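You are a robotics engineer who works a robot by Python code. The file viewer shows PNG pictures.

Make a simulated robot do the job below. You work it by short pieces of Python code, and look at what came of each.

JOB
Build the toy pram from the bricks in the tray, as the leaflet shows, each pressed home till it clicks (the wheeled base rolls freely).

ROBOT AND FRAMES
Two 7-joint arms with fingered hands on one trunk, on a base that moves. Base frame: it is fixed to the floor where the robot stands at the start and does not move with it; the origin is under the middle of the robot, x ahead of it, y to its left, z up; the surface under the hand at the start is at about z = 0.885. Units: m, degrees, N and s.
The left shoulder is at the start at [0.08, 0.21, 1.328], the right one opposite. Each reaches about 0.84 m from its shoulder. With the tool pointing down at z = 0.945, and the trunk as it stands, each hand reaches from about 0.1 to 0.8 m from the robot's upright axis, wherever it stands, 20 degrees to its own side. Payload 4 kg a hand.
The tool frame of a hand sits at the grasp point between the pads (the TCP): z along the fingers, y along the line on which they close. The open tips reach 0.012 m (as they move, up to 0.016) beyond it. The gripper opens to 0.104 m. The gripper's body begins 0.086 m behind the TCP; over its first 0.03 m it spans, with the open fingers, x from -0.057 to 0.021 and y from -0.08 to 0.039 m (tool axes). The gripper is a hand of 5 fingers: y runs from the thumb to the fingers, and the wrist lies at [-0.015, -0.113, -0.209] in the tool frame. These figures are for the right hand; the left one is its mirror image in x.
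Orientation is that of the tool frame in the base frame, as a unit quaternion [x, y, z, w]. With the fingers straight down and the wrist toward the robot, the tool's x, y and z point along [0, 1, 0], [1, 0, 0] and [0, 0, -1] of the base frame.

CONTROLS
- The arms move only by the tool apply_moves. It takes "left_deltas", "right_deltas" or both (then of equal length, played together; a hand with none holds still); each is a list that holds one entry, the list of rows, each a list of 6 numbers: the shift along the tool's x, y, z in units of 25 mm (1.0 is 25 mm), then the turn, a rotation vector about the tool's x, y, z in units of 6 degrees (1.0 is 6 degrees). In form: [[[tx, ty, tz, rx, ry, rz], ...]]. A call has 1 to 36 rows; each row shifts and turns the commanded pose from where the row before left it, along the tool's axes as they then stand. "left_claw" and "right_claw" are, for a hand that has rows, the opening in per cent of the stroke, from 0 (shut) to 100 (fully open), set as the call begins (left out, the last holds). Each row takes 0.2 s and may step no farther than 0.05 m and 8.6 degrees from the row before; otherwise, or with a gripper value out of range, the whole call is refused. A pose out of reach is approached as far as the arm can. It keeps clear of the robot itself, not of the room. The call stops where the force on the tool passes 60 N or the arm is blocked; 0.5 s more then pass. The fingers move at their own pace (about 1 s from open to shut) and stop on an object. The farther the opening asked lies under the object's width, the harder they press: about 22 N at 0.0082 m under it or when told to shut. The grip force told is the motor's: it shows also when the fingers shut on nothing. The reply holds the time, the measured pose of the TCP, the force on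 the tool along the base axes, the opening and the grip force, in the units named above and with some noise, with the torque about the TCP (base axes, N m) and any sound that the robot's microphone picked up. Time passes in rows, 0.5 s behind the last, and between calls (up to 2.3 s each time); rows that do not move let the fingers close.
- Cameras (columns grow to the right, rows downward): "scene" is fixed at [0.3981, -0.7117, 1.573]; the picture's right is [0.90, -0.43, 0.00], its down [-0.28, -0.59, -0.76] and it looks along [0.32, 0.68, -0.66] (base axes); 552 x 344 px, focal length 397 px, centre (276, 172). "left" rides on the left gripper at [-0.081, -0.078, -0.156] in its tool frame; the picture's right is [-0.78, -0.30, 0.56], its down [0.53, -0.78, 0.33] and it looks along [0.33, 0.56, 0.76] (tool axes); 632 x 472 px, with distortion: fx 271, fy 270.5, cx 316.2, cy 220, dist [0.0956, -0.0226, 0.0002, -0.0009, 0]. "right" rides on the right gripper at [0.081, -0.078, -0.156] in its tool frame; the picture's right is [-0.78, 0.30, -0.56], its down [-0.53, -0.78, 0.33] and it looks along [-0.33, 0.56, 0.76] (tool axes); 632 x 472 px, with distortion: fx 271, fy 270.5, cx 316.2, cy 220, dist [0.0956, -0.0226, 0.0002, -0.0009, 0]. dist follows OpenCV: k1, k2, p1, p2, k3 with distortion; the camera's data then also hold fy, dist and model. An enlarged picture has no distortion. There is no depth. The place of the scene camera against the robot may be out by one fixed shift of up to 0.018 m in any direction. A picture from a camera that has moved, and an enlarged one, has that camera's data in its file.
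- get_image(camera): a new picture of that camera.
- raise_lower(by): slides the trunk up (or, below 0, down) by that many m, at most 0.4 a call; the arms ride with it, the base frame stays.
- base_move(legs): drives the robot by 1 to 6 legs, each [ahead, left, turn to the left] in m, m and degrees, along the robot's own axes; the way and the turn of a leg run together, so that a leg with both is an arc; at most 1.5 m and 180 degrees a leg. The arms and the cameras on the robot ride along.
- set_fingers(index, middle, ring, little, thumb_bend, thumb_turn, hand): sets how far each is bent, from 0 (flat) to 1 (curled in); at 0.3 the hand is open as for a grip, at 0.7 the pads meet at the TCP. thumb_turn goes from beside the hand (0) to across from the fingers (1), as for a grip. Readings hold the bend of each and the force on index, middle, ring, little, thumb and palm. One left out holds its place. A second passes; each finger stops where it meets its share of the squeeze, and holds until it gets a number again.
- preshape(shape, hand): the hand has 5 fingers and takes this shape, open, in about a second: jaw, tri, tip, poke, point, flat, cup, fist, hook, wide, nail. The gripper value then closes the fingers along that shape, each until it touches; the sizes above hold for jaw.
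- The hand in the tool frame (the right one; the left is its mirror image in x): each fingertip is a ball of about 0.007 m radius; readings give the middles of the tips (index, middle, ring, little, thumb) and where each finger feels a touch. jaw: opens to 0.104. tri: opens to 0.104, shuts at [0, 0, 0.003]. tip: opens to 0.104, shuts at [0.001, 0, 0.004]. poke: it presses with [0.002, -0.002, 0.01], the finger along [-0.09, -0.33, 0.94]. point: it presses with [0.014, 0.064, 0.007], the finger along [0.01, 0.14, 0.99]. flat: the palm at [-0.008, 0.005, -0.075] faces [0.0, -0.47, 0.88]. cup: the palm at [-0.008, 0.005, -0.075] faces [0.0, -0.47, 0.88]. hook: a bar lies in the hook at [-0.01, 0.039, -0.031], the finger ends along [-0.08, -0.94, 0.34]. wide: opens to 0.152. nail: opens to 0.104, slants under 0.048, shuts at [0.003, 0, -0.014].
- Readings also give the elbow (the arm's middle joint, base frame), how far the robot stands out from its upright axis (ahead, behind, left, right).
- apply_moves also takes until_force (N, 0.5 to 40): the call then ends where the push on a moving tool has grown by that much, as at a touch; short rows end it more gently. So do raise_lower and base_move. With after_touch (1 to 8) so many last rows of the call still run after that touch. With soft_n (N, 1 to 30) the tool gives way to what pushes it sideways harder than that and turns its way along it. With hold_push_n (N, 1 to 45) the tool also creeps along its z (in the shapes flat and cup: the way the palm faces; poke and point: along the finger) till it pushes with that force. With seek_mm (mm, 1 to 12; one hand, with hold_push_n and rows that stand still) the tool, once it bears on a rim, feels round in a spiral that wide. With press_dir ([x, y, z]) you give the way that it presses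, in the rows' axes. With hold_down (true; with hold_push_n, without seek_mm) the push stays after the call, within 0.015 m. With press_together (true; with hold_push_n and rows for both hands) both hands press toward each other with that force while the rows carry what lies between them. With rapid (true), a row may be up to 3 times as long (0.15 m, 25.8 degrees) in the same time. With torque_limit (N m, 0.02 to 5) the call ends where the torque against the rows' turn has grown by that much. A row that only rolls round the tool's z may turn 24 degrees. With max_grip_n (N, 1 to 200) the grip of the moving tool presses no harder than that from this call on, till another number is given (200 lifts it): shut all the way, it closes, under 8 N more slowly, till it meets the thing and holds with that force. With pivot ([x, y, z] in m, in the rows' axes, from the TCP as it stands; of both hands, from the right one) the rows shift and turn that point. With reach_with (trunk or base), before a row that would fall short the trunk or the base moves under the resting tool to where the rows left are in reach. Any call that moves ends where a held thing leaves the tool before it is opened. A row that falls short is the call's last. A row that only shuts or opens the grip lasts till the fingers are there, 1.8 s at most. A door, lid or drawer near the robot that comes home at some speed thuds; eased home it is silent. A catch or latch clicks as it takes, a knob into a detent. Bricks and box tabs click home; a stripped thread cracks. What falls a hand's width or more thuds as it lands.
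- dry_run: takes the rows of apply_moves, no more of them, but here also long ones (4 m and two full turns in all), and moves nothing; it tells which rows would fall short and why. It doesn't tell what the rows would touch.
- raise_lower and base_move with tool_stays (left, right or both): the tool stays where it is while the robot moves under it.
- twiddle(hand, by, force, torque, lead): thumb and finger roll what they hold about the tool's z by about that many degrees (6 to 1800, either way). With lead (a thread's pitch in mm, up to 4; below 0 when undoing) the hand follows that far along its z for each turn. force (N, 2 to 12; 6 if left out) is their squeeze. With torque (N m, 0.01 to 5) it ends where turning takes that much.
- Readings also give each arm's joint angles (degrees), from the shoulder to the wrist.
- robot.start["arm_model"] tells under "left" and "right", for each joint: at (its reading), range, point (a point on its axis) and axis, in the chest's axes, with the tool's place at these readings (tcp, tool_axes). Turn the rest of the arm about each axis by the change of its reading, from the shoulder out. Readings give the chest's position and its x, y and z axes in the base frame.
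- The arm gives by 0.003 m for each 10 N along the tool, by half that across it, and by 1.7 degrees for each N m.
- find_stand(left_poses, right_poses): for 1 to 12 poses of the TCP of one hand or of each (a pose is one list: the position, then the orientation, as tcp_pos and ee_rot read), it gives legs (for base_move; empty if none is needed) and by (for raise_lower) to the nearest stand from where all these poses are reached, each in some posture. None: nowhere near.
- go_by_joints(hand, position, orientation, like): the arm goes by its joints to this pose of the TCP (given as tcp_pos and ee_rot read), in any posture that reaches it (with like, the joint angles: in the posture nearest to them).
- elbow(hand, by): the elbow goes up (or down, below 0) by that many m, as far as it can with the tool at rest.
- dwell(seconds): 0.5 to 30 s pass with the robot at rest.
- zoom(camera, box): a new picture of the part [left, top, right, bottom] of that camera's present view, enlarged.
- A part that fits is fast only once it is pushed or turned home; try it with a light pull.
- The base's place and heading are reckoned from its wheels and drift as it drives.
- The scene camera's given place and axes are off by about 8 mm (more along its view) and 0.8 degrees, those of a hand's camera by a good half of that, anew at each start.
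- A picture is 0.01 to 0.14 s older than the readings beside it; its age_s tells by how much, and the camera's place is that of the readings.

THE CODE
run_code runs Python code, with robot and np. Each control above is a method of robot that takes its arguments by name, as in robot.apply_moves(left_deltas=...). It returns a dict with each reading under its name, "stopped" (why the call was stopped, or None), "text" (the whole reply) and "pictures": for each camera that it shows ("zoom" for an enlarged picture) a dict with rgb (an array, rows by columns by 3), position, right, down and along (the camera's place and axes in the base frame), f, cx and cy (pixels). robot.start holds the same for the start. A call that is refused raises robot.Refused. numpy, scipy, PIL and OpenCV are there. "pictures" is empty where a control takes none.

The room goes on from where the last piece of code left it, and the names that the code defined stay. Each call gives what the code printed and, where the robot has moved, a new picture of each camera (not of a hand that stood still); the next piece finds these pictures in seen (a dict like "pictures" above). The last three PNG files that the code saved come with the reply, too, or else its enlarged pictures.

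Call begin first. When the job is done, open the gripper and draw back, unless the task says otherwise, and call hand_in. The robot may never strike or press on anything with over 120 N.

Request:
begin()

```text
The code runs in /workdir/runs/start0.
clock: 0.0
left_tcp_pos: [0.4848, 0.187, 1.1346]
left_ee_rot: [0.707, 0.708, 0.0, -0.001]
left_ft_force: [-0.1, 0.1, -0.4]
left_moment: [0.01, 0.0, 0.0]
left_width: 0.1034
left_grasp_force: 0.1
left_shape: jaw
left_bend: [0.3, 0.3, 0.3, 0.3, 0.3, 0.97]
left_finger forces: [0.1, 0.1, 0.0, 0.0, 0.1, 0.0]
left_fingertips: [[-0.0056, 0.0574, 0.0032], [0.0104, 0.059, 0.0042], [0.0278, 0.0599, 0.0005], [0.043, 0.0565, -0.0191], [-0.0003, -0.0593, 0.0018]]
left_joint angles: [-2.5, 35.9, 1.1, 115.0, -1.7, -113.9, 0.2]
left_elbow: [0.2395, 0.2027, 1.0714]
right_tcp_pos: [0.5603, -0.2179, 1.2149]
right_ee_rot: [0.707, 0.707, -0.001, -0.001]
right_ft_force: [0.2, 0.5, -0.4]
right_moment: [0.0, -0.01, 0.01]
right_width: 0.1034
right_grasp_force: 0.0
right_shape: jaw
right_bend: [0.3, 0.3, 0.3, 0.3, 0.3, 0.97]
right_finger forces: [0.1, 0.1, 0.0, 0.0, 0.0, 0.0]
right_fingertips: [[0.0055, 0.0578, 0.0033], [-0.0115, 0.0587, 0.0042], [-0.0282, 0.0592, 0.0006], [-0.0435, 0.0572, -0.0185], [0.0002, -0.0591, 0.0023]]
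right_joint angles: [22.3, 61.0, -24.7, 95.0, 24.6, -111.6, 15.5]
right_elbow: [0.311, -0.3153, 1.1638]
trunk travel left (down, up): [-0.703, 0.137]
robot x, y, heading: [-0.0023, 0.0011, -0.0]
stands out: [0.636, 0.27, 0.277, 0.379]
chest position: [0.0045, -0.0005, 1.3276]
chest axes: [[1.0, 0.0, -0.0028], [0.0, 1.0, 0.0003], [0.0028, -0.0003, 1.0]]
at 0 s; pictures: scene, right, left
```

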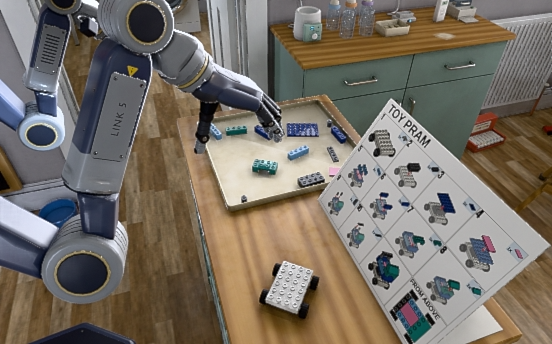

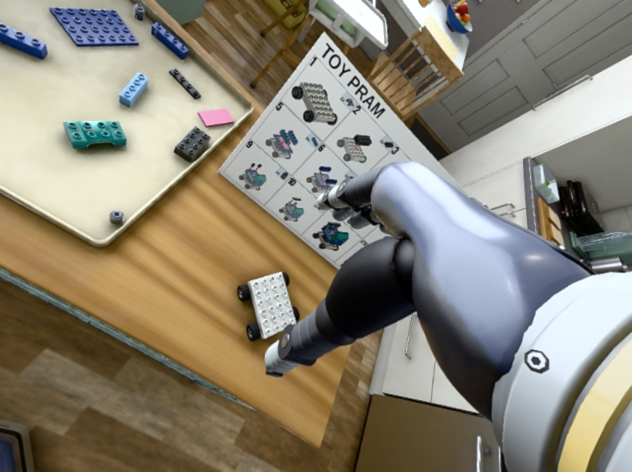

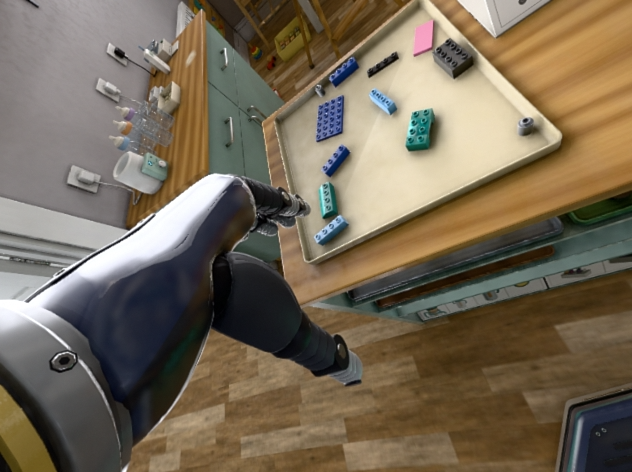

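```python
from PIL import Image
import cv2, json
print(robot.start.keys())
for c,p in robot.start['pictures'].items(): print(c,{k:v for k,v in p.items() if k!='rgb'})
print(robot.start['arm_model'])
def save(p,name,sc=1):
    im=Image.fromarray(p['rgb'])
    if sc!=1: im=im.resize((int(im.width*sc),int(im.height*sc)),Image.LANCZOS)
    im.save(name)
z=robot.zoom(camera='scene',box=[315,90,552,344]); print(z['text']); save(z['pictures']['zoom'],'a.png'); print(z['pictures']['zoom']['rgb'].shape)
z=robot.zoom(camera='right',box=[210,25,440,260]); save(z['pictures']['zoom'],'b.png')
z=robot.zoom(camera='scene',box=[190,85,370,220]); save(z['pictures']['zoom'],'c.png')
```

```text
dict_keys(['stopped', 'text', 'clock', 'left_tcp_pos', 'left_ee_rot', 'left_ft_force', 'left_moment', 'left_width', 'left_grasp_force', 'left_shape', 'left_bend', 'left_finger forces', 'left_fingertips', 'left_joint angles', 'left_elbow', 'right_tcp_pos', 'right_ee_rot', 'right_ft_force', 'right_moment', 'right_width', 'right_grasp_force', 'right_shape', 'right_bend', 'right_finger forces', 'right_fingertips', 'right_joint angles', 'right_elbow', 'trunk travel left (down, up)', 'robot x, y, heading', 'stands out', 'chest position', 'chest axes', 'pictures', 'arm_model'])
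scene {'position': array([ 0.3981, -0.7117,  1.573 ]), 'right': array([ 0.9043, -0.4269,  0.    ]), 'down': array([-0.2796, -0.5923, -0.7556]), 'along': array([ 0.3226,  0.6833, -0.655 ]), 'f': 396.9, 'cx': 276.0, 'cy': 172.0, 'age_s': 0.098}
right {'position': array([ 0.4819, -0.1352,  1.3711]), 'right': array([ 0.2968, -0.7762,  0.5562]), 'down': array([-0.7755, -0.5358, -0.3339]), 'along': array([ 0.5572, -0.3322, -0.761 ]), 'f': 271.0, 'cx': 316.2, 'cy': 220.0, 'fy': 270.5, 'dist': array([ 0.0956, -0.0226,  0.0002, -0.0009,  0.    ]), 'model': 'radial', 'age_s': 0.042}
left {'position': array([0.4075, 0.1055, 1.2894]), 'right': array([-0.297 , -0.7759, -0.5566]), 'down': array([-0.7775,  0.5349, -0.3308]), 'along': array([ 0.5544,  0.3344, -0.7621]), 'f': 271.0, 'cx': 316.2, 'cy': 220.0, 'fy': 270.5, 'dist': array([ 0.0956, -0.0226,  0.0002, -0.0009,  0.    ]), 'model': 'radial', 'age_s': 0.015}
{'left': {'at': [-2.55, 35.94, 1.13, 115.02, -1.66, -113.86, 0.23], 'range': [[-107.0, 107.0], [-66.0, 124.0], [-147.0, 147.0], [2.0, 147.0], [-164.0, 164.0], [-115.0, 115.0], [-172.0, 172.0]], 'point': [[0.076, 0.2104, 0.0703], [0.0762, 0.2104, 0.0003], [0.1292, 0.208, -0.0725], [0.2367, 0.2028, -0.2539], [0.2655, 0.2031, -0.1602], [0.3641, 0.2024, 0.0184], [0.4065, 0.2024, -0.0373]], 'axis': [[-0.0028, 0.0003, 1.0], [-0.0445, -0.999, 0.0002], [-0.5886, 0.0263, 0.808], [-0.0286, -0.9995, 0.0118], [-0.483, 0.0035, -0.8756], [-0.0033, -1.0, -0.0022], [-0.6054, 0.0002, 0.7959]], 'slides': [False, False, False, False, False, False, False], 'tcp': [0.4785, 0.1873, -0.1903], 'tool_axes': [[0.0, 1.0, -0.0003], [1.0, 0.0, 0.0045], [0.0045, -0.0003, -1.0]]}, 'right': {'at': [22.26, 61.01, -24.75, 95.03, 24.56, -111.57, 15.52], 'range': [[-107.0, 107.0], [-66.0, 124.0], [-147.0, 147.0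], [2.0, 147.0], [-164.0, 164.0], [-115.0, 115.0], [-172.0, 172.0]], 'point': [[0.076, -0.2096, 0.0704], [0.0762, -0.2096, 0.0004], [0.1492, -0.2394, -0.043], [0.3082, -0.3135, -0.1602], [0.3382, -0.2834, -0.0719], [0.4382, -0.2326, 0.0985], [0.4806, -0.2326, 0.0428]], 'axis': [[0.0028, -0.0003, -1.0], [-0.3789, -0.9254, -0.0008], [0.8108, -0.3315, -0.4823], [-0.1573, -0.9172, 0.366], [0.4905, 0.2491, 0.8351], [0.2132, -0.9635, 0.1621], [0.6055, 0.0, -0.7959]], 'slides': [False, False, False, False, False, False, False], 'tcp': [0.5526, -0.2176, -0.1102], 'tool_axes': [[-0.0002, 1.0, -0.0001], [1.0, 0.0002, 0.0046], [0.0046, -0.0001, -1.0]]}}
1.35 times; it has an f, cx and cy of its own
(344, 552, 3)
at 0 s; pictures: a.png, b.png, c.png
```

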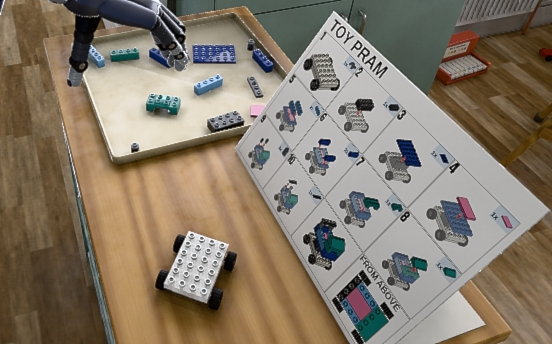

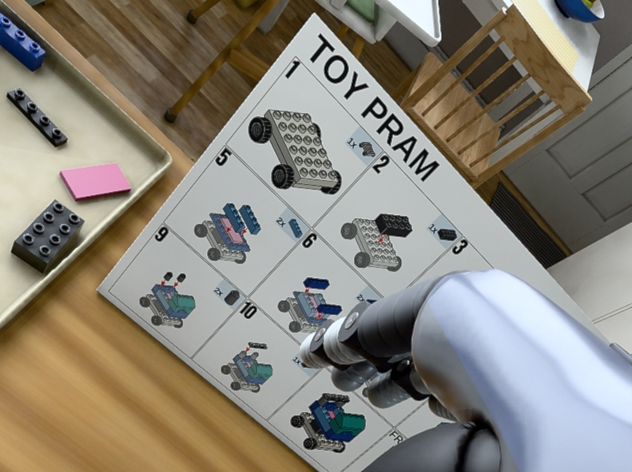

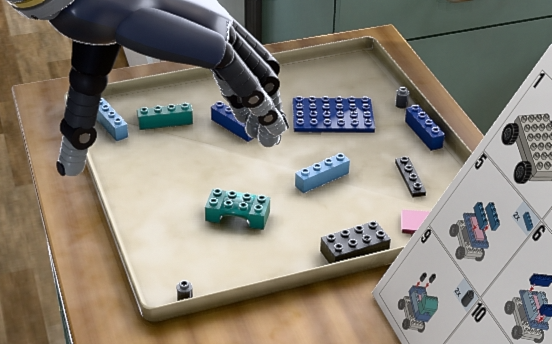

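```python
from scipy.spatial.transform import Rotation as Rot
import time
def ray(p,u,v):
    f=p['f']; fy=p.get('fy',f)
    if p.get('dist') is not None and np.any(p['dist']):
        K=np.array([[f,0,p['cx']],[0,fy,p['cy']],[0,0,1]])
        x,y=cv2.undistortPoints(np.array([[[u,v]]],float),K,np.array(p['dist']))[0,0]
    else: x,y=(u-p['cx'])/f,(v-p['cy'])/fy
    d=np.array(p['along'])+x*np.array(p['right'])+y*np.array(p['down'])
    return np.array(p['position']),d/np.linalg.norm(d)
def onz(p,u,v,z):
    o,d=ray(p,u,v); return o+d*(z-o[2])/d[2]
def proj(p,X):
    X=np.atleast_2d(X)-np.array(p['position'])
    c=np.stack([X@p['right'],X@p['down'],X@p['along']],1)
    x=c[:,0]/c[:,2]; y=c[:,1]/c[:,2]
    if p.get('dist') is not None and np.any(p['dist']):
        k1,k2,p1,p2,k3=p['dist']; r2=x*x+y*y; s=1+k1*r2+k2*r2*r2+k3*r2**3
        x,y=x*s+2*p1*x*y+p2*(r2+2*x*x), y*s+p1*(r2+2*y*y)+2*p2*x*y
    return np.stack([p['cx']+p['f']*x,p['cy']+p.get('fy',p['f'])*y],1)
def tri(obs):
    A=np.zeros((3,3));b=np.zeros(3)
    for p,u,v in obs:
        o,d=ray(p,u,v); M=np.eye(3)-np.outer(d,d); A+=M;b+=M@o
    X=np.linalg.solve(A,b)
    return X,[np.linalg.norm(np.cross(X-ray(p,u,v)[0],ray(p,u,v)[1])) for p,u,v in obs]
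S0=robot.start['pictures']
print('TL',tri([(S0['scene'],392,98),(S0['right'],324,32)]))
print('BL',tri([(S0['scene'],319,201),(S0['right'],219,173)]))
print('car',tri([(S0['scene'],290,285),(S0['right'],271,304)]))
print('green',tri([(S0['scene'],264,164),(S0['right'],95,129),(S0['left'],421,127)]))
print('round',tri([(S0['scene'],243.5,197),(S0['right'],117,215),(S0['left'],527,123)]))
print('plate',tri([(S0['scene'],302,129),(S0['right'],94,26),(S0['left'],330,117)]))
for i,b in enumerate([[355,110,447,168],[400,150,492,208],[440,210,540,275]]):
    z=robot.zoom(camera='scene',box=b); save(z['pictures']['zoom'],f'{i}.png',1.5)
```

```text
TL (array([ 0.95003646, -0.1351505 ,  1.13794455]), [np.float64(0.007479295046923248), np.float64(0.0074792950469234395)])
BL (array([ 0.80353129, -0.11687049,  0.86539575]), [np.float64(0.005923630532861625), np.float64(0.0059236305328616715)])
car (array([ 0.61553464, -0.32010317,  0.89145008]), [np.float64(0.0020192667345108827), np.float64(0.00201926673451074)])
green (array([0.72452388, 0.04603475, 0.89867925]), [np.float64(0.00988793303478629), np.float64(0.01040057886175492), np.float64(0.0038354160700170125)])
round (array([ 0.62774208, -0.04789398,  0.89490888]), [np.float64(0.007277182530921457), np.float64(0.006850350695703947), np.float64(0.0037428628055332157)])
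plate (array([0.90140931, 0.16388975, 0.88824844]), [np.float64(0.011072876269309941), np.float64(0.008904300696751447), np.float64(0.004965290120602745)])
at 0 s; pictures: 0.png, 1.png, 2.png
```

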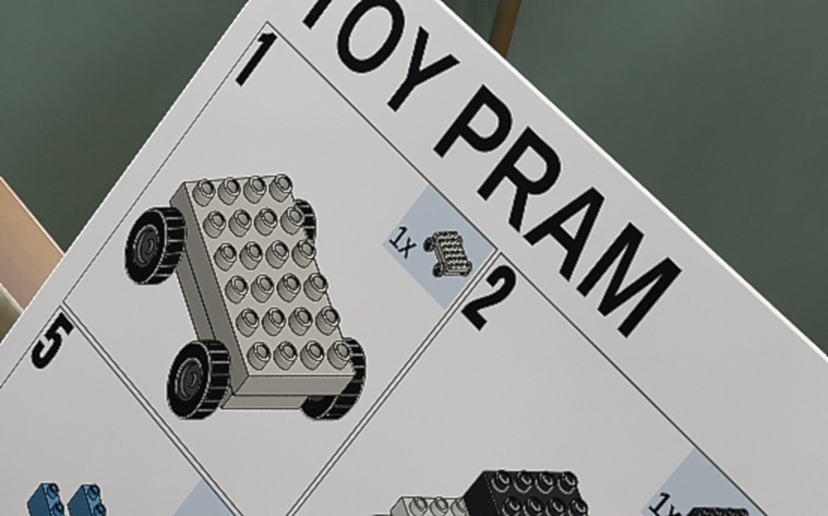

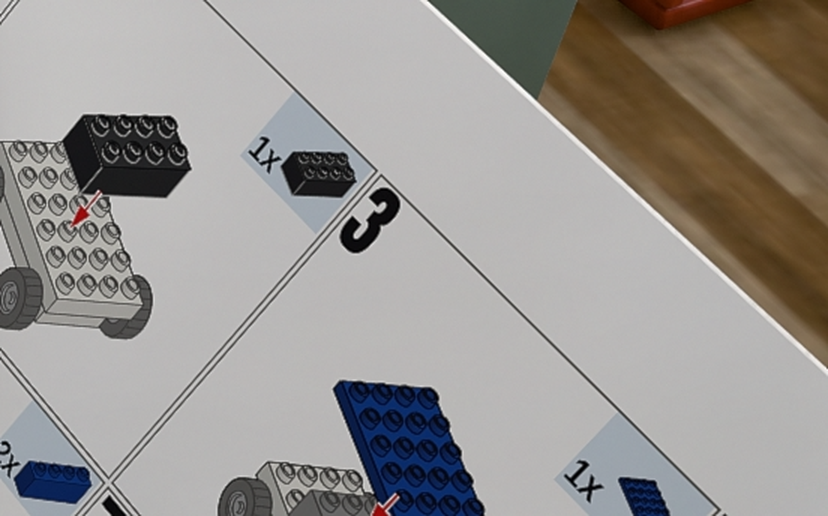

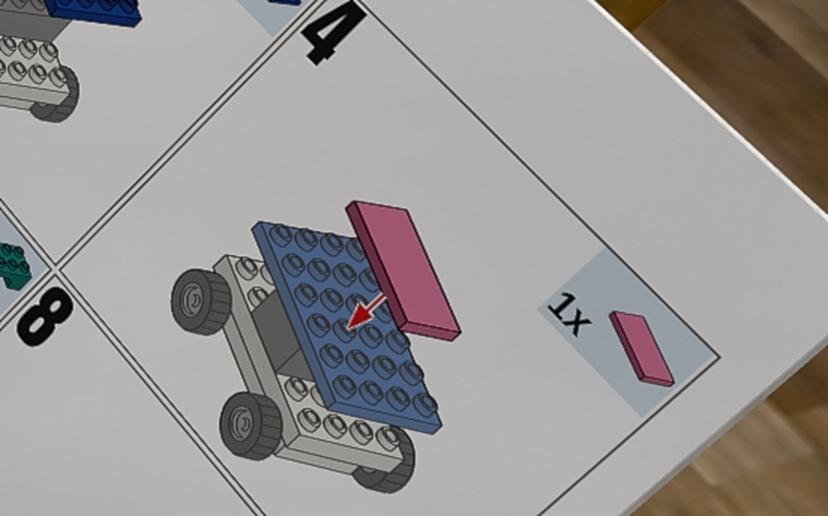

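```python
base=robot.get_image(camera='scene')['pictures']['scene']
M=np.zeros((344*6,552*6,3),np.uint8)
for x in [300,380,460]:
  for y in [90,140,190,240,286]:
    z=robot.zoom(camera='scene',box=[x,y,x+92,y+57.33])['pictures']['zoom']
    # homography base->zoom
    def KR(p): return np.array([[p['f'],0,p['cx']],[0,p['f'],p['cy']],[0,0,1]])@np.array([p['right'],p['down'],p['along']])
    H=np.diag([6,6,1])@KR(base)@np.linalg.inv(KR(z))
    w=cv2.warpPerspective(z['rgb'],H,(552*6,344*6),flags=cv2.INTER_CUBIC)
    m=cv2.warpPerspective(np.pad(np.ones((340,548),np.uint8),2),H,(552*6,344*6),flags=cv2.INTER_NEAREST)
    M[m>0]=w[m>0]
print({k:v for k,v in z.items() if k!='rgb'})
Image.fromarray(M[500:,1800:]).save('m.png')
```

```text
{'position': array([ 0.3981, -0.7117,  1.573 ]), 'right': array([ 0.9043, -0.4269,  0.    ]), 'down': array([-0.2796, -0.5923, -0.7556]), 'along': array([ 0.3226,  0.6833, -0.655 ]), 'f': 2381.6, 'cx': -1104.0, 'cy': -683.9, 'age_s': 0.098}
at 0 s; pictures: m.png
```

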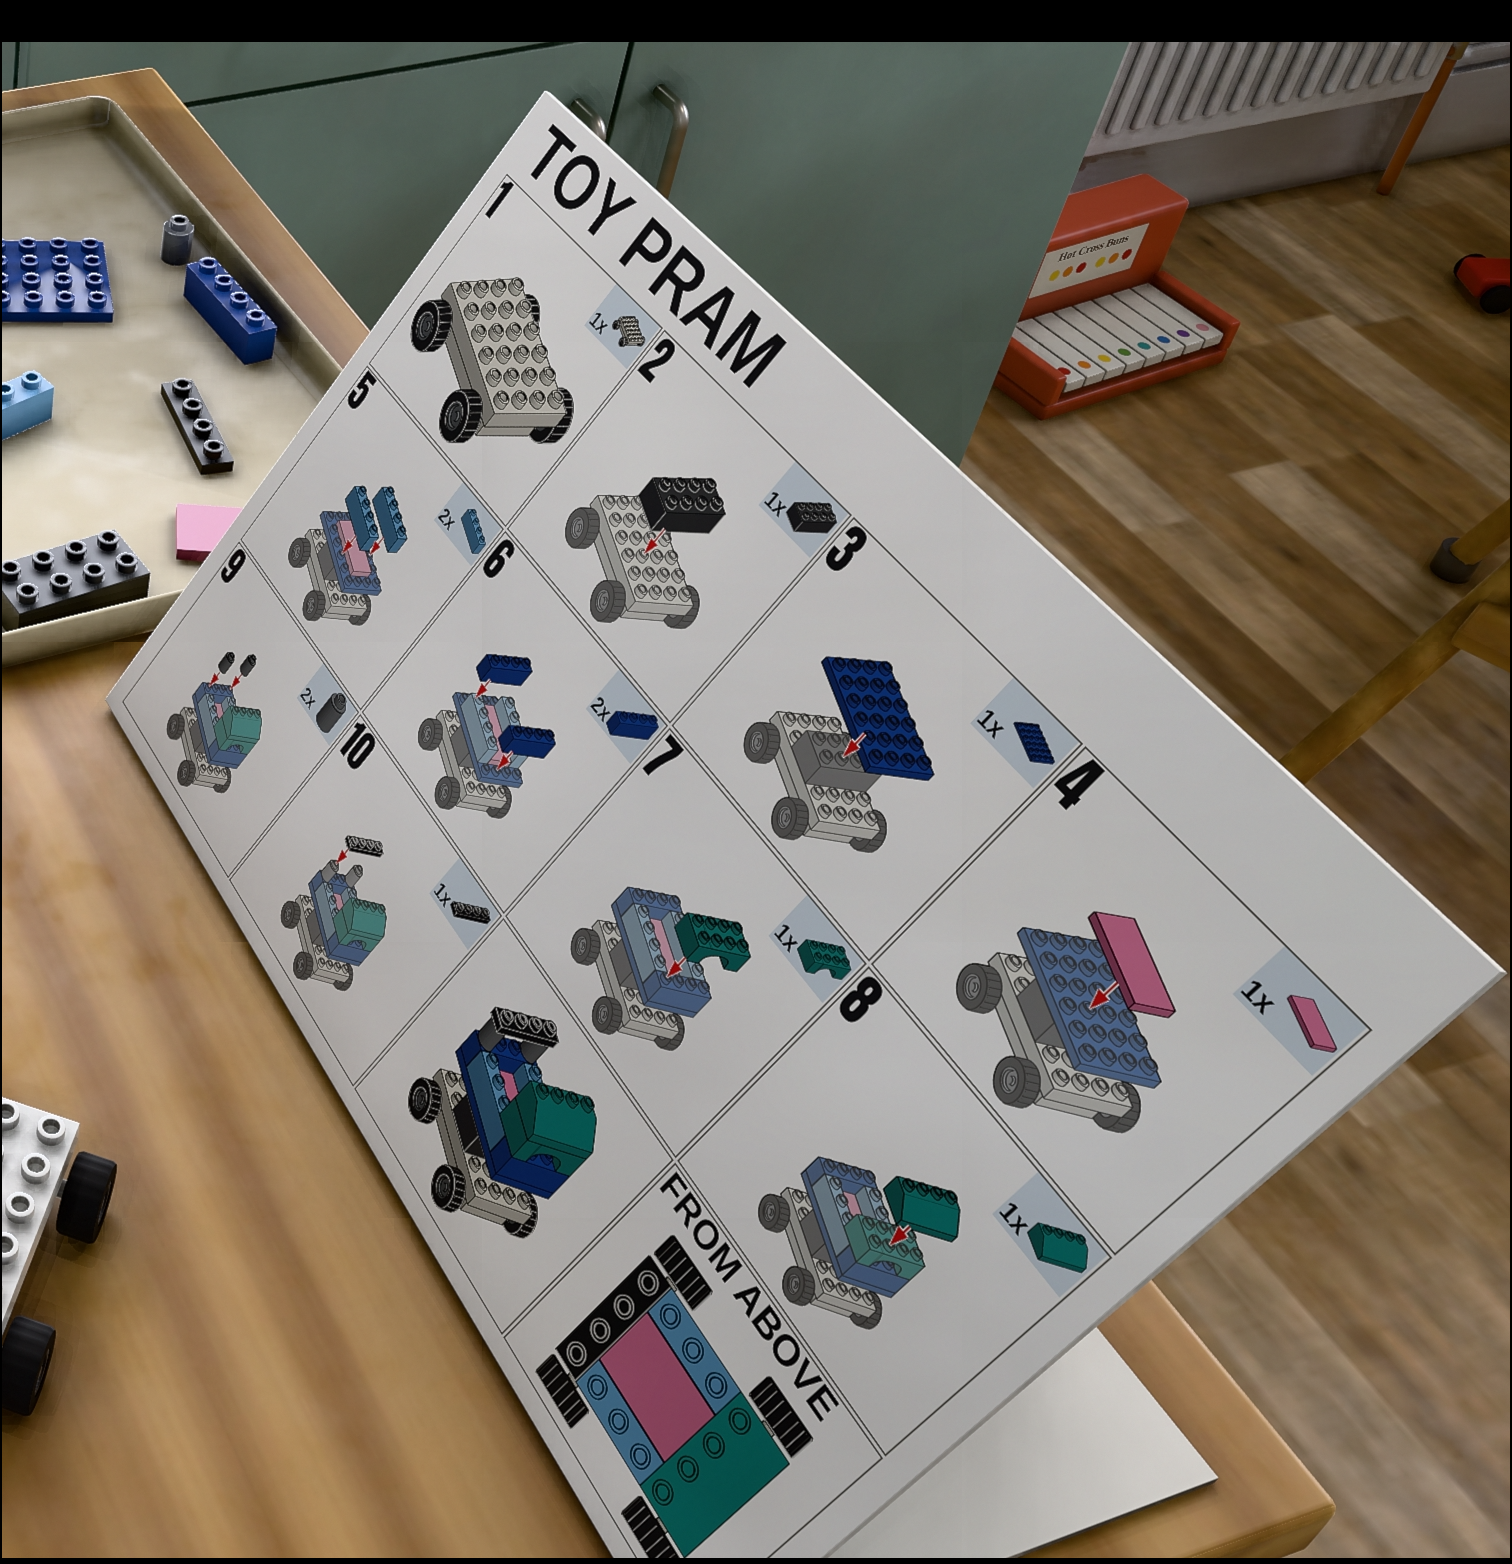

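```python
src=np.float32([[508,175],[1371,1030],[885,1456],[241,541]])+[1800,500]
W=2400;Hh=600*1.0
dst=np.float32([[0,0],[W,0],[W,2*Hh],[0,2*Hh]])+20
# (885,1456) is lower right of row 2 ; 
H=cv2.getPerspectiveTransform(np.float32(src),dst)
L=cv2.warpPerspective(M,H,(W+40,int(3*Hh)+40),flags=cv2.INTER_CUBIC)
Image.fromarray(L[:640]).save('r1.png');Image.fromarray(L[600:1240]).save('r2.png');Image.fromarray(L[1200:]).save('r3.png')
```

```text
at 0 s; pictures: none, as the robot has not moved
```

View /workdir/runs/start0/r1.png

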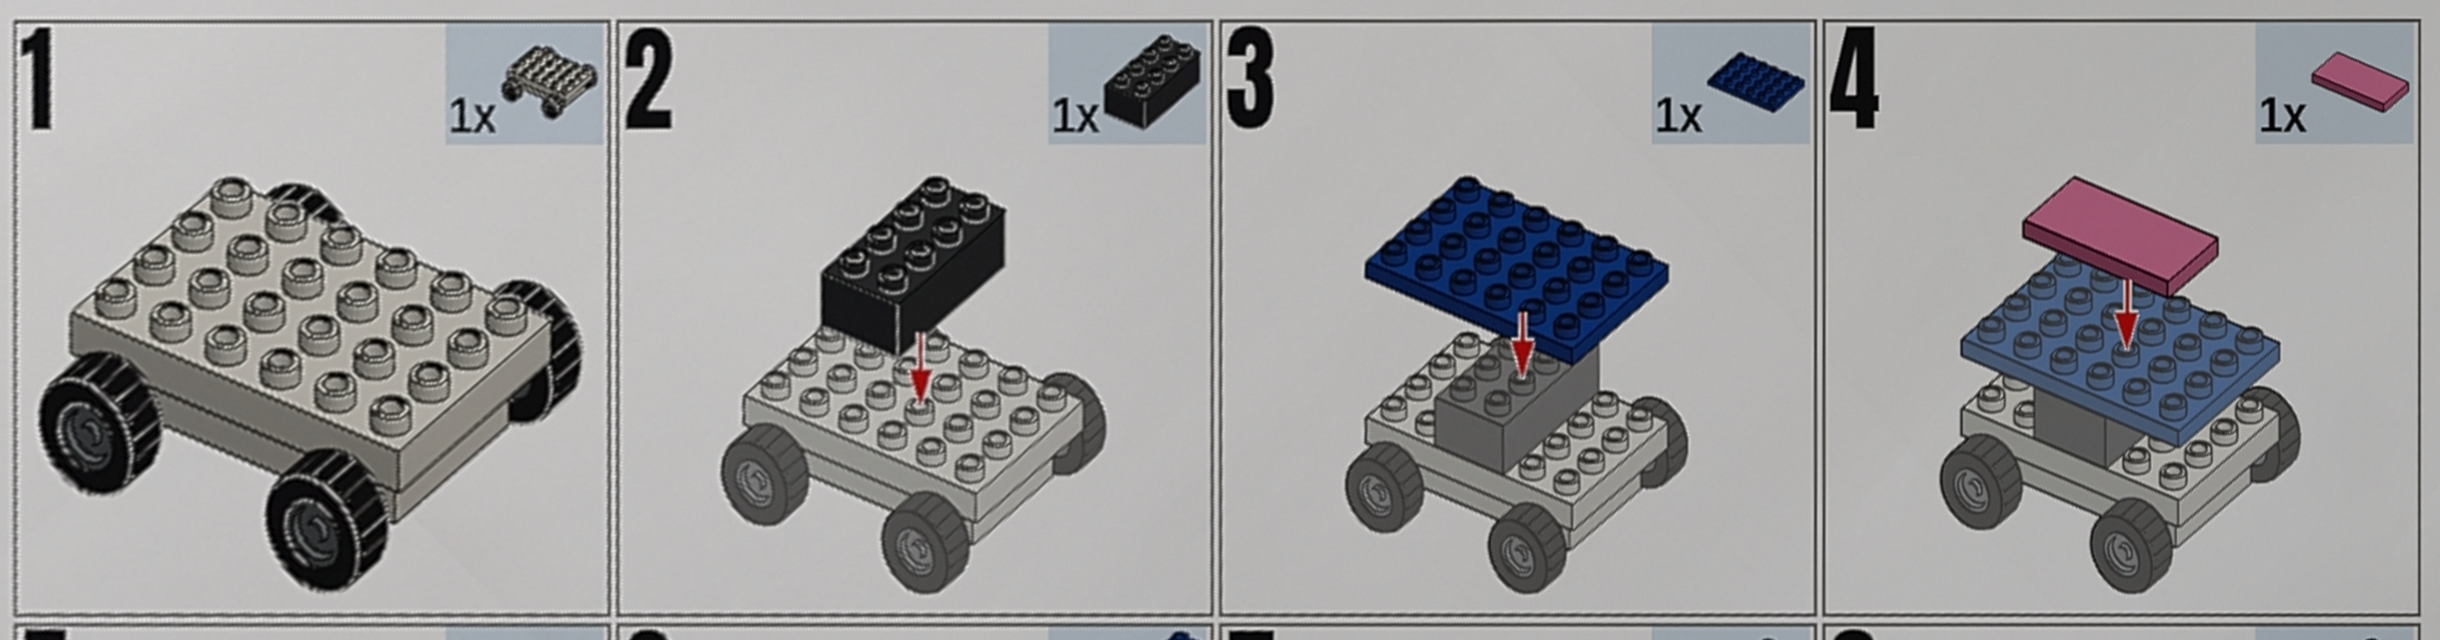

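View /workdir/runs/start0/r2.png

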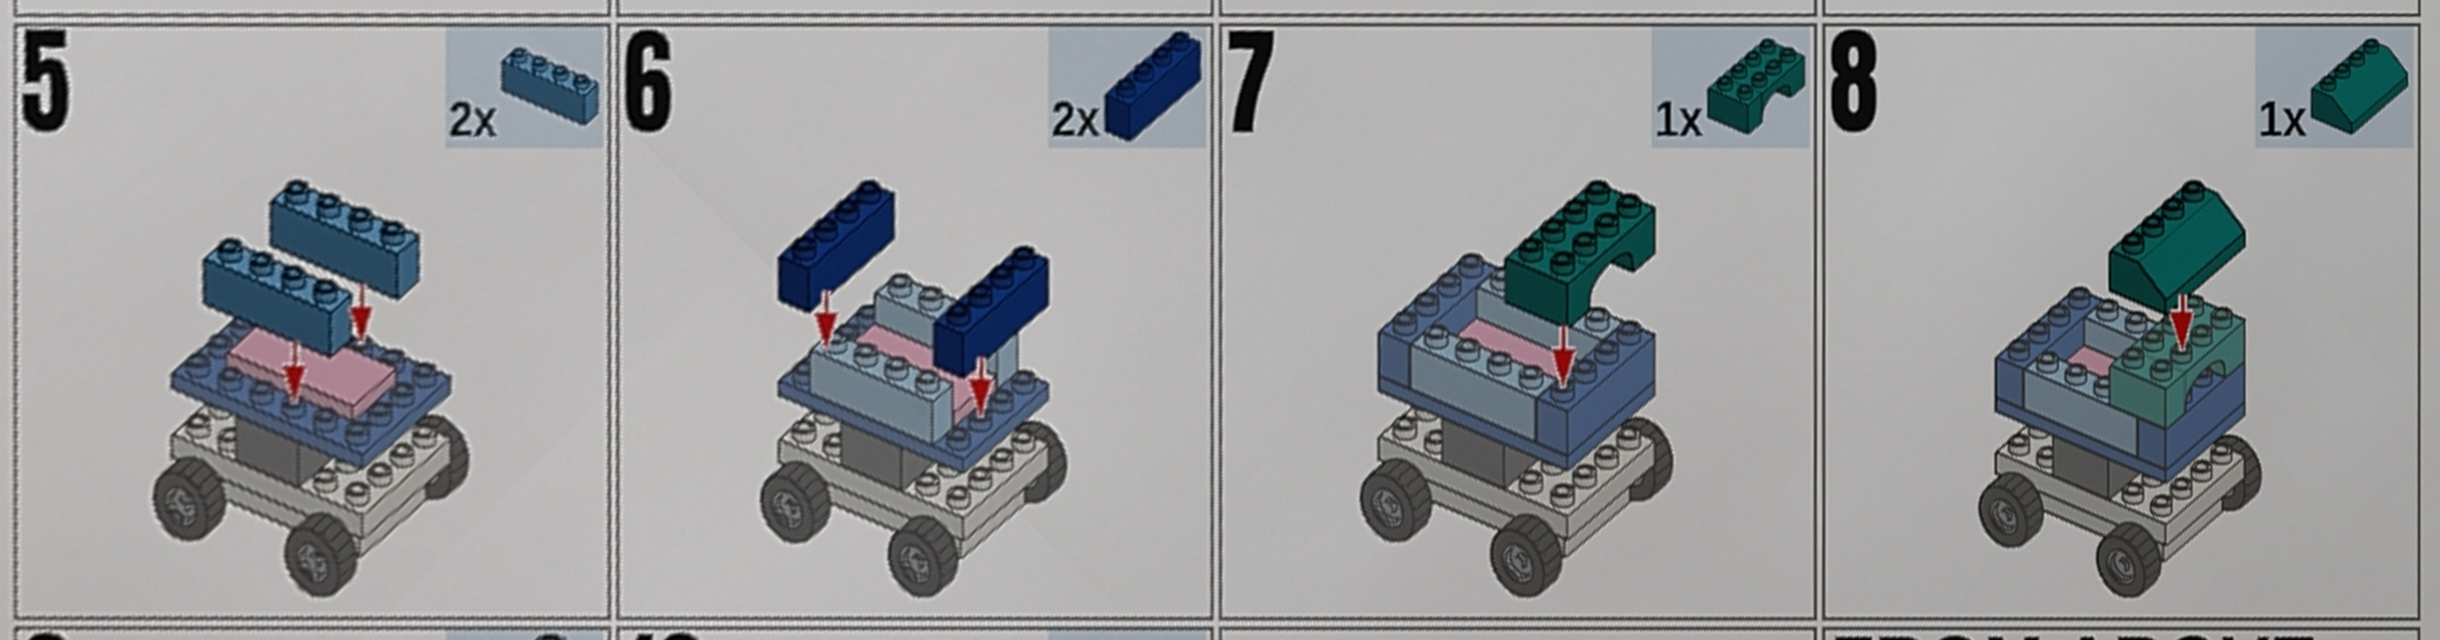

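View /workdir/runs/start0/r3.png

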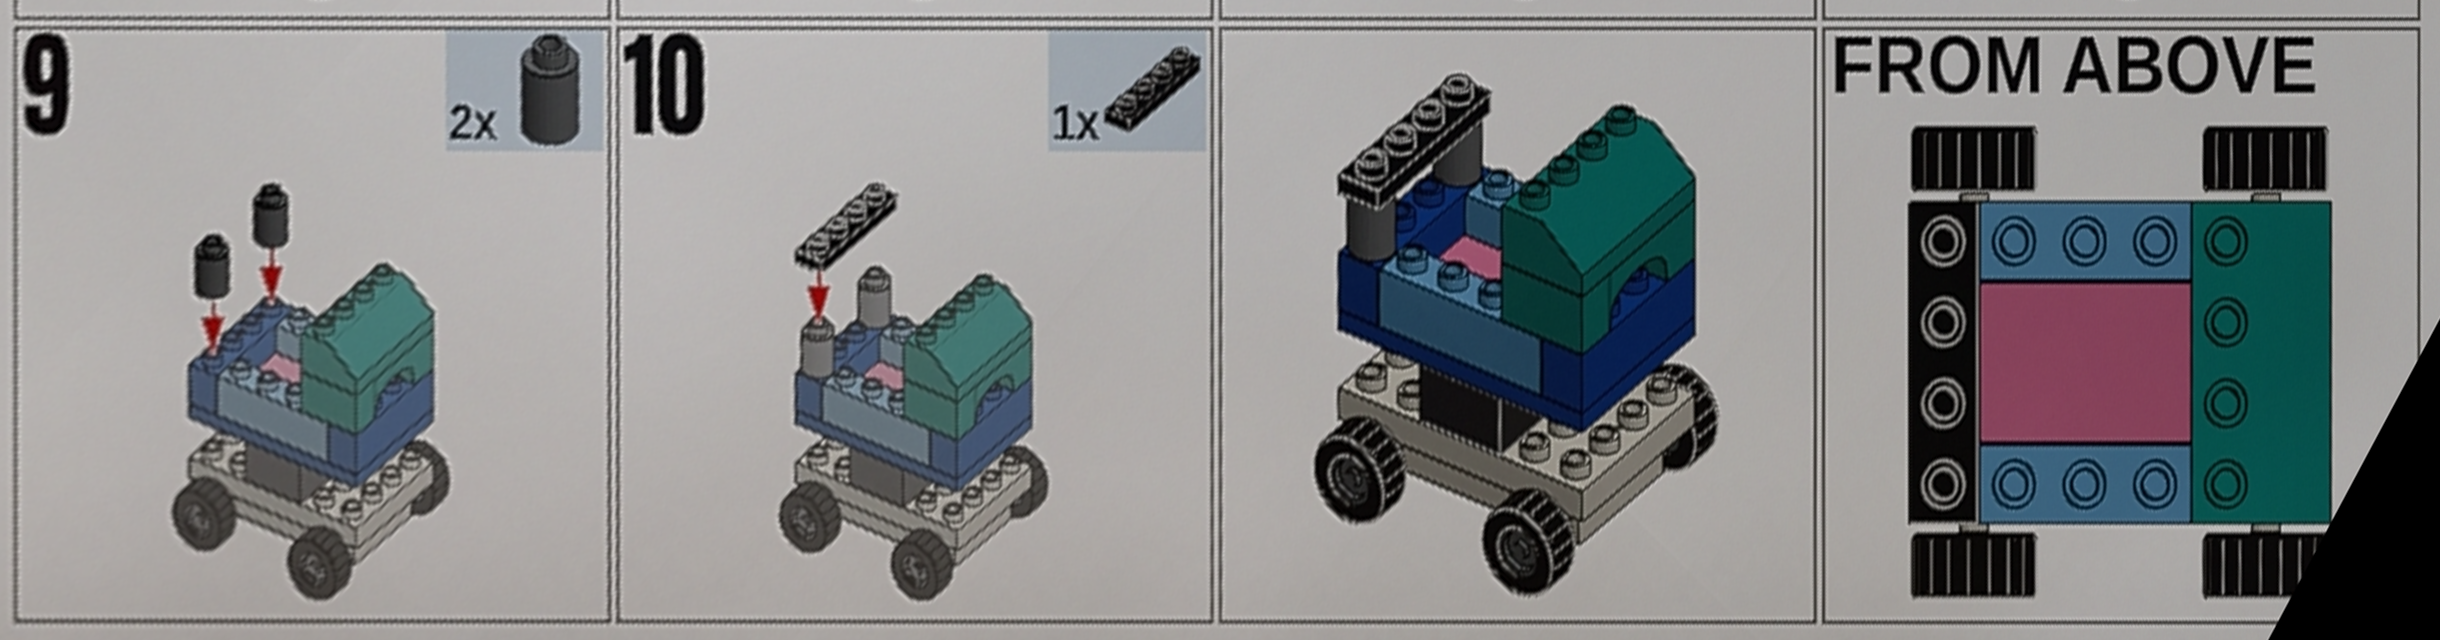

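```python
pl=S0['left'];pr=S0['right'];ps=S0['scene']
for n,(u,v) in dict(lb1=(330,229),slope=(326,199),db1=(336,159),plate=(330,117),r1=(320,89),db2=(344,69),blk14=(382,64),pink=(424,36),blk=(453,53),lb2=(381,99),arch=(421,127),r2=(527,123)).items():
    print(n,onz(pl,u,v,0.9).round(3))
for n,(u,v) in dict(t1=(304,263),t2=(274,119),t3=(562,140),t4=(420,-3),tab1=(301,306),tab2=(262,122),tab3=(630,193)).items():
    print(n,onz(pl,u,v,0.885).round(3))
for n,(u,v) in dict(tab=(320,447),tab2=(0,268),lf=(219,173),lf2=(338,268),car=(271,304),w1=(243,293),w2=(252,332),w3=(286,279)).items():
    print(n,onz(pr,u,v,0.885).round(3))
for n,(u,v) in dict(tab=(178,118),tab2=(226,343),tab3=(523,335),lf=(319,201),lf2=(402,343),lfb=(503,330)).items():
    print(n,onz(ps,u,v,0.885).round(3))
z=robot.zoom(camera='left',box=[290,0,580,270]); save(z['pictures']['zoom'],'a.png',1.5)
z=robot.zoom(camera='scene',box=[245,255,337,325]); save(z['pictures']['zoom'],'b.png',1.5)
z=robot.zoom(camera='right',box=[215,260,320,350]); save(z['pictures']['zoom'],'c.png',1.5)
```

```text
lb1 [0.657 0.257 0.9  ]
slope [0.718 0.242 0.9  ]
db1 [0.786 0.19  0.9  ]
plate [0.894 0.161 0.9  ]
r1 [0.992 0.15  0.9  ]
db2 [0.986 0.085 0.9  ]
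blk14 [0.913 0.024 0.9  ]
pink [ 0.893 -0.053  0.9  ]
blk [ 0.813 -0.06   0.9  ]
lb2 [0.837 0.063 0.9  ]
arch [0.725 0.043 0.9  ]
r2 [ 0.628 -0.049  0.9  ]
t1 [0.635 0.338 0.885]
t2 [1.053 0.292 0.885]
t3 [ 0.59  -0.063  0.885]
t4 [ 1.011 -0.103  0.885]
tab1 [0.565 0.37  0.885]
tab2 [1.081 0.33  0.885]
tab3 [ 0.501 -0.061  0.885]
tab [ 0.455 -0.502  0.885]
tab2 [0.52  0.008 0.885]
lf [ 0.798 -0.117  0.885]
lf2 [ 0.76  -0.442  0.885]
car [ 0.619 -0.323  0.885]
w1 [ 0.614 -0.266  0.885]
w2 [ 0.564 -0.31   0.885]
w3 [ 0.675 -0.332  0.885]
tab [0.569 0.371 0.885]
tab2 [ 0.46  -0.374  0.885]
tab3 [ 0.947 -0.587  0.885]
lf [ 0.786 -0.136  0.885]
lf2 [ 0.741 -0.506  0.885]
lfb [ 0.922 -0.565  0.885]
at 0 s; pictures: a.png, b.png, c.png
```

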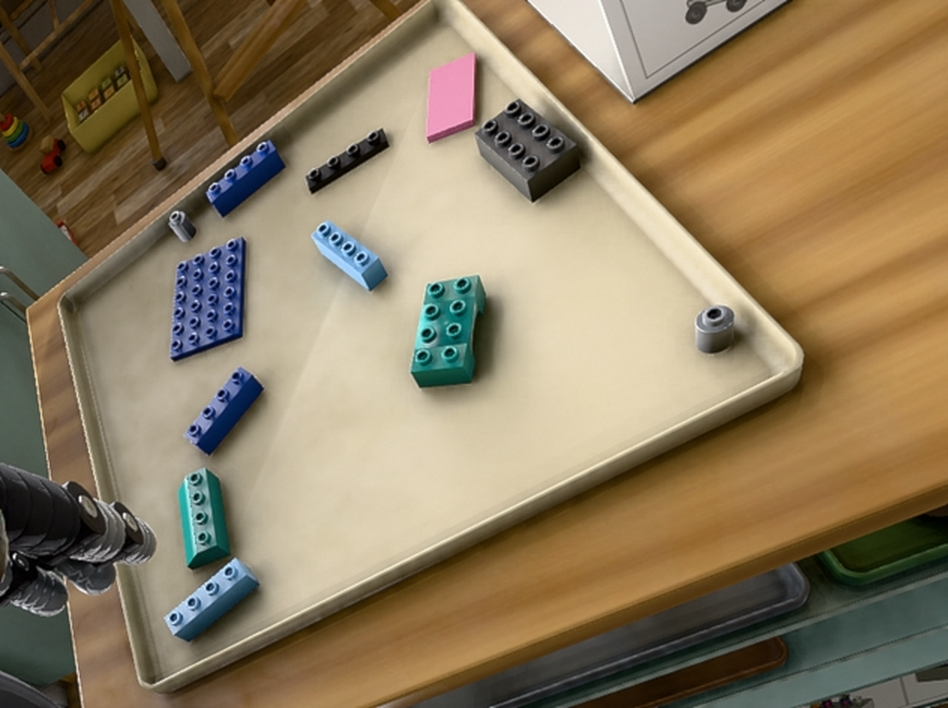

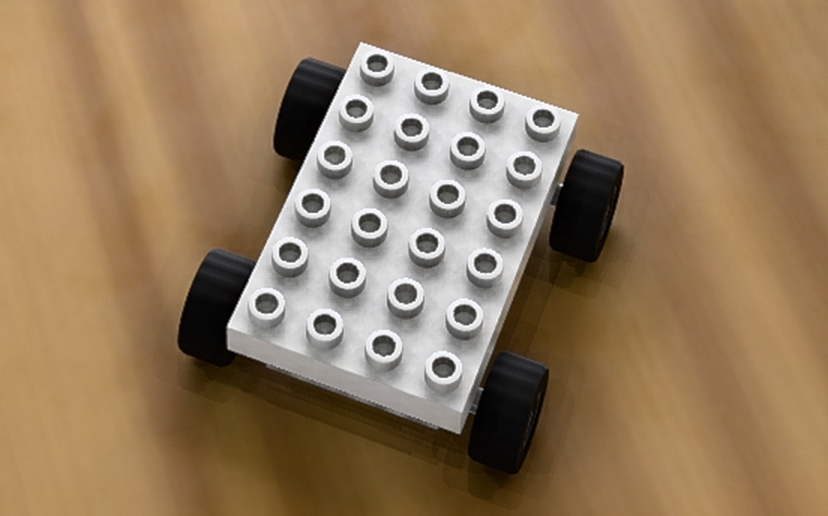

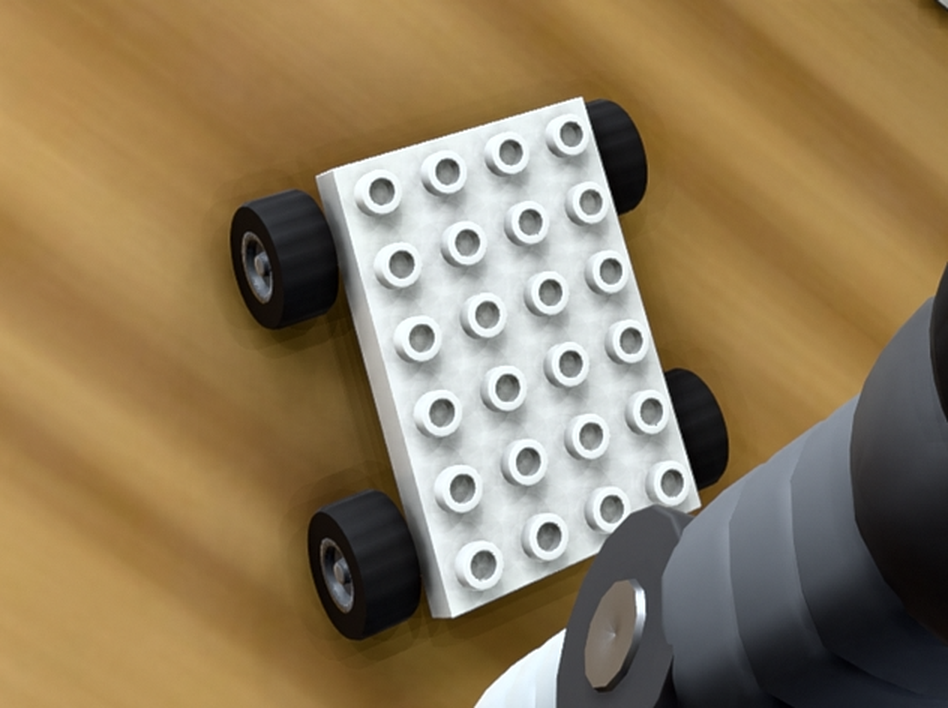

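```python
np.set_printoptions(precision=4,suppress=True,linewidth=160)
R0=np.array([[0,1,0],[1,0,0],[0,0,-1.]]).T
def Rz(d): return Rot.from_euler('z',d,degrees=True).as_matrix()
def Rx(d): return Rot.from_euler('x',d,degrees=True).as_matrix()
def Ry(d): return Rot.from_euler('y',d,degrees=True).as_matrix()
def Rd(yaw): return Rz(yaw)@R0
def quat(R): return list(Rot.from_matrix(R).as_quat())
def P7(p,R): return [float(x) for x in list(p)+quat(R)]
r=robot.find_stand(left_poses=[P7([0.99,0.15,0.9],Rd(0)),P7([0.986,0.085,0.9],Rd(30)),P7([0.89,-0.05,0.9],Rd(0)),P7([0.62,-0.32,0.93],Rd(-49)),P7([0.62,-0.32,1.05],Rd(-49)),P7([0.65,0.25,0.9],Rd(0))],right_poses=[P7([0.62,-0.32,0.93],Rd(41))])
print(r)
r=robot.dwell(seconds=0.5); print(r['text'])
```

```text
{'stopped': None, 'text': 'legs: [[0.225, 0.0, 0.0], [0.0, 0.0, -30.0]]\nby: -0.2', 'legs': [[0.225, 0.0, 0.0], [0.0, 0.0, -30.0]], 'by': -0.2, 'pictures': {}}
clock: 0.5
left_tcp_pos: [0.4852, 0.187, 1.1351]
left_ee_rot: [0.707, 0.708, 0.0, -0.001]
left_ft_force: [-0.8, 0.2, -0.7]
left_mean force: [0.2, -0.04, 0.07]
left_moment: [0.0, -0.01, -0.02]
left_width: 0.1034
left_grasp_force: 0.1
left_shape: jaw
left_bend: [0.3, 0.3, 0.3, 0.3, 0.3, 0.97]
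left_finger forces: [0.0, 0.1, 0.0, 0.0, 0.0, 0.0]
left_fingertips: [[-0.0056, 0.0574, 0.0032], [0.0104, 0.059, 0.0042], [0.0278, 0.0599, 0.0005], [0.043, 0.0565, -0.0191], [-0.0003, -0.0593, 0.0018]]
left_joint angles: [-2.5, 36.1, 1.1, 114.9, -1.7, -114.0, 0.2]
left_elbow: [0.2402, 0.2013, 1.0728]
right_tcp_pos: [0.5608, -0.2178, 1.2153]
right_ee_rot: [0.707, 0.707, -0.001, -0.001]
right_ft_force: [-0.3, 0.3, -0.2]
right_mean force: [0.11, 0.28, -0.07]
right_moment: [-0.03, -0.01, -0.01]
right_width: 0.1034
right_grasp_force: 0.1
right_shape: jaw
right_bend: [0.3, 0.3, 0.3, 0.3, 0.3, 0.97]
right_finger forces: [0.0, 0.1, 0.1, 0.0, 0.0, 0.0]
right_fingertips: [[0.0055, 0.0578, 0.0033], [-0.0115, 0.0587, 0.0042], [-0.0282, 0.0592, 0.0006], [-0.0435, 0.0572, -0.0185], [0.0002, -0.0591, 0.0023]]
right_joint angles: [22.2, 61.1, -24.7, 94.8, 24.6, -111.6, 15.5]
right_elbow: [0.311, -0.3153, 1.1638]
trunk travel left (down, up): [-0.703, 0.137]
robot x, y, heading: [-0.0023, 0.0011, -0.0]
stands out: [0.636, 0.27, 0.277, 0.379]
chest position: [0.0045, -0.0005, 1.3276]
chest axes: [[1.0, 0.0, -0.0029], [0.0, 1.0, 0.0003], [0.0029, -0.0003, 1.0]]
at 1 s; pictures: scene
```

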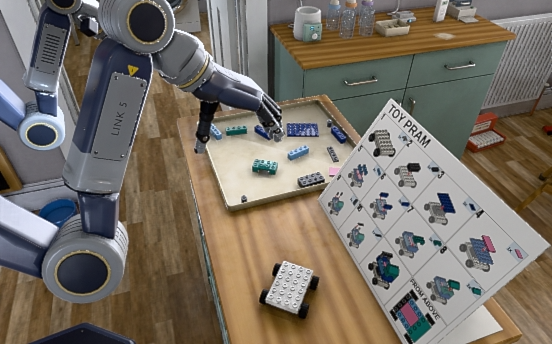

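```python
from scipy.optimize import least_squares
AM=robot.start['arm_model']
def fk_chest(h,q,full=False):
    m=AM[h]; R=np.eye(3); t=np.zeros(3); pts=[]
    for i in range(7):
        a=np.array(m['axis'][i]); a/=np.linalg.norm(a); p=np.array(m['point'][i])
        pts.append(R@p+t)
        Ri=Rot.from_rotvec(a*np.radians(q[i]-m['at'][i])).as_matrix()
        t=R@(p-Ri@p)+t; R=R@Ri
    P=R@np.array(m['tcp'])+t; Q=R@np.array(m['tool_axes']).T
    return (P,Q,pts) if full else (P,Q)
def ik(h,p,R,chest=None,head=None,q0=None,margin=2):
    if chest is None: chest=np.array(last['chest position']); C=np.array(last['chest axes']).T
    else: C=Rz(head)
    pc=C.T@(np.array(p)-chest); Rc=C.T@R
    rg=np.array(AM[h]['range']); lo=rg[:,0]+margin; hi=rg[:,1]-margin
    if q0 is None: q0=np.array(last[h+'_joint angles'])
    q0=np.clip(q0,lo+.1,hi-.1)
    def res(q):
        P,Q=fk_chest(h,q); return np.r_[(P-pc)*1000,Rot.from_matrix(Q@Rc.T).as_rotvec()*200,(q-q0)*0.002]
    s=least_squares(res,q0,bounds=(lo,hi),max_nfev=60)
    return s.x,np.linalg.norm(s.fun[:6])
last=r
def upd(r):
    global last
    if 'left_tcp_pos' in r or 'right_tcp_pos' in r:
        last={**last,**{k:v for k,v in r.items() if k!='pictures'}}
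    return r
def pose(h,r=None):
    r=r or last
    return np.array(r[h+'_tcp_pos']),Rot.from_quat(r[h+'_ee_rot']).as_matrix()
for st,hd in [((0.2,0,1.33),-7),((0.2,0,1.2),-7),((0.2,-0.05,1.2),-15),((0.22,0,1.13),-15)]:
    print(st,hd,[round(ik('left',p,Rd(y),np.array(st),hd)[1],1) for p,y in [([0.99,0.15,0.9],0),([0.986,0.085,0.9],30),([0.89,-0.05,0.9],0),([0.62,-0.32,0.93],-49),([0.62,-0.32,1.05],-49),([0.62,-0.32,0.95],41),([0.62,-0.32,0.95],-139),([0.65,0.25,0.9],0),([0.65,0.25,1.0],0)]])
z=robot.zoom(camera='left',box=[400,230,632,472]); save(z['pictures']['zoom'],'a.png')
print(onz(pl,566,402,0.25),onz(pl,562,470,0.25),onz(pl,630,388,0.25))
```

```text
(0.2, 0, 1.33) -7 [np.float64(15.2), np.float64(31.6), np.float64(0.0), np.float64(0.0), np.float64(0.0), np.float64(31.6), np.float64(27.0), np.float64(0.0), np.float64(0.0)]
(0.2, 0, 1.2) -7 [np.float64(0.0), np.float64(6.1), np.float64(0.0), np.float64(0.0), np.float64(0.0), np.float64(17.3), np.float64(12.5), np.float64(0.0), np.float64(0.0)]
(0.2, -0.05, 1.2) -15 [np.float64(0.0), np.float64(0.0), np.float64(0.0), np.float64(0.0), np.float64(0.0), np.float64(0.0), np.float64(0.0), np.float64(0.0), np.float64(0.0)]
(0.22, 0, 1.13) -15 [np.float64(0.0), np.float64(0.0), np.float64(0.0), np.float64(0.0), np.float64(0.0), np.float64(0.0), np.float64(0.0), np.float64(0.0), np.float64(0.0)]
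[0.2743 0.1083 0.25  ] [0.164  0.2028 0.25  ] [ 0.2697 -0.02    0.25  ]
at 1 s; pictures: a.png
```

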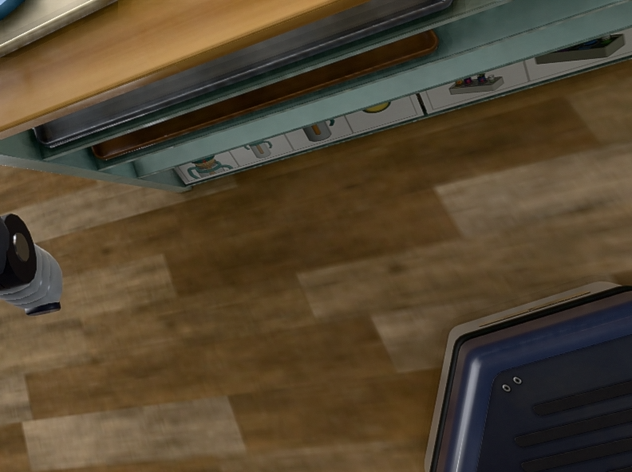

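```python
r=upd(robot.base_move(legs=[[0,0,-8],[0.195,-0.02,0]])); print(r['text'])
```

```text
clock: 3.5
left_tcp_pos: [0.6955, 0.0721, 1.1345]
left_ee_rot: [0.754, 0.657, 0.0, 0.0]
left_ft_force: [-1.2, -0.2, 0.2]
left_moment: [0.02, 0.03, 0.01]
left_width: 0.1034
left_grasp_force: 0.0
left_shape: jaw
left_bend: [0.3, 0.3, 0.3, 0.3, 0.3, 0.97]
left_finger forces: [0.0, 0.0, 0.0, 0.1, 0.0, 0.0]
left_fingertips: [[-0.0056, 0.0574, 0.0032], [0.0104, 0.059, 0.0042], [0.0278, 0.0599, 0.0005], [0.043, 0.0565, -0.0191], [-0.0003, -0.0593, 0.0018]]
left_joint angles: [-2.6, 36.0, 1.1, 115.0, -1.7, -113.9, 0.2]
left_elbow: [0.4543, 0.1223, 1.0743]
right_tcp_pos: [0.7158, -0.3373, 1.2148]
right_ee_rot: [0.753, 0.657, 0.0, 0.0]
right_ft_force: [0.5, -0.4, 0.6]
right_moment: [0.0, 0.03, -0.03]
right_width: 0.1034
right_grasp_force: 0.1
right_shape: jaw
right_bend: [0.3, 0.3, 0.3, 0.3, 0.3, 0.97]
right_finger forces: [0.0, 0.0, 0.0, 0.0, 0.0, 0.0]
right_fingertips: [[0.0055, 0.0578, 0.0033], [-0.0115, 0.0587, 0.0042], [-0.0282, 0.0592, 0.0006], [-0.0435, 0.0572, -0.0185], [0.0002, -0.0591, 0.0023]]
right_joint angles: [22.2, 61.0, -24.7, 95.0, 24.6, -111.6, 15.5]
right_elbow: [0.4557, -0.3982, 1.1662]
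trunk travel left (down, up): [-0.703, 0.137]
robot x, y, heading: [0.1903, -0.0466, -7.7]
stands out: [0.636, 0.27, 0.277, 0.379]
chest position: [0.1935, -0.0466, 1.327]
chest axes: [[0.9905, -0.1372, -0.0033], [0.1372, 0.9905, 0.0004], [0.0032, -0.0008, 1.0]]
at 4 s; pictures: scene, right, left
```

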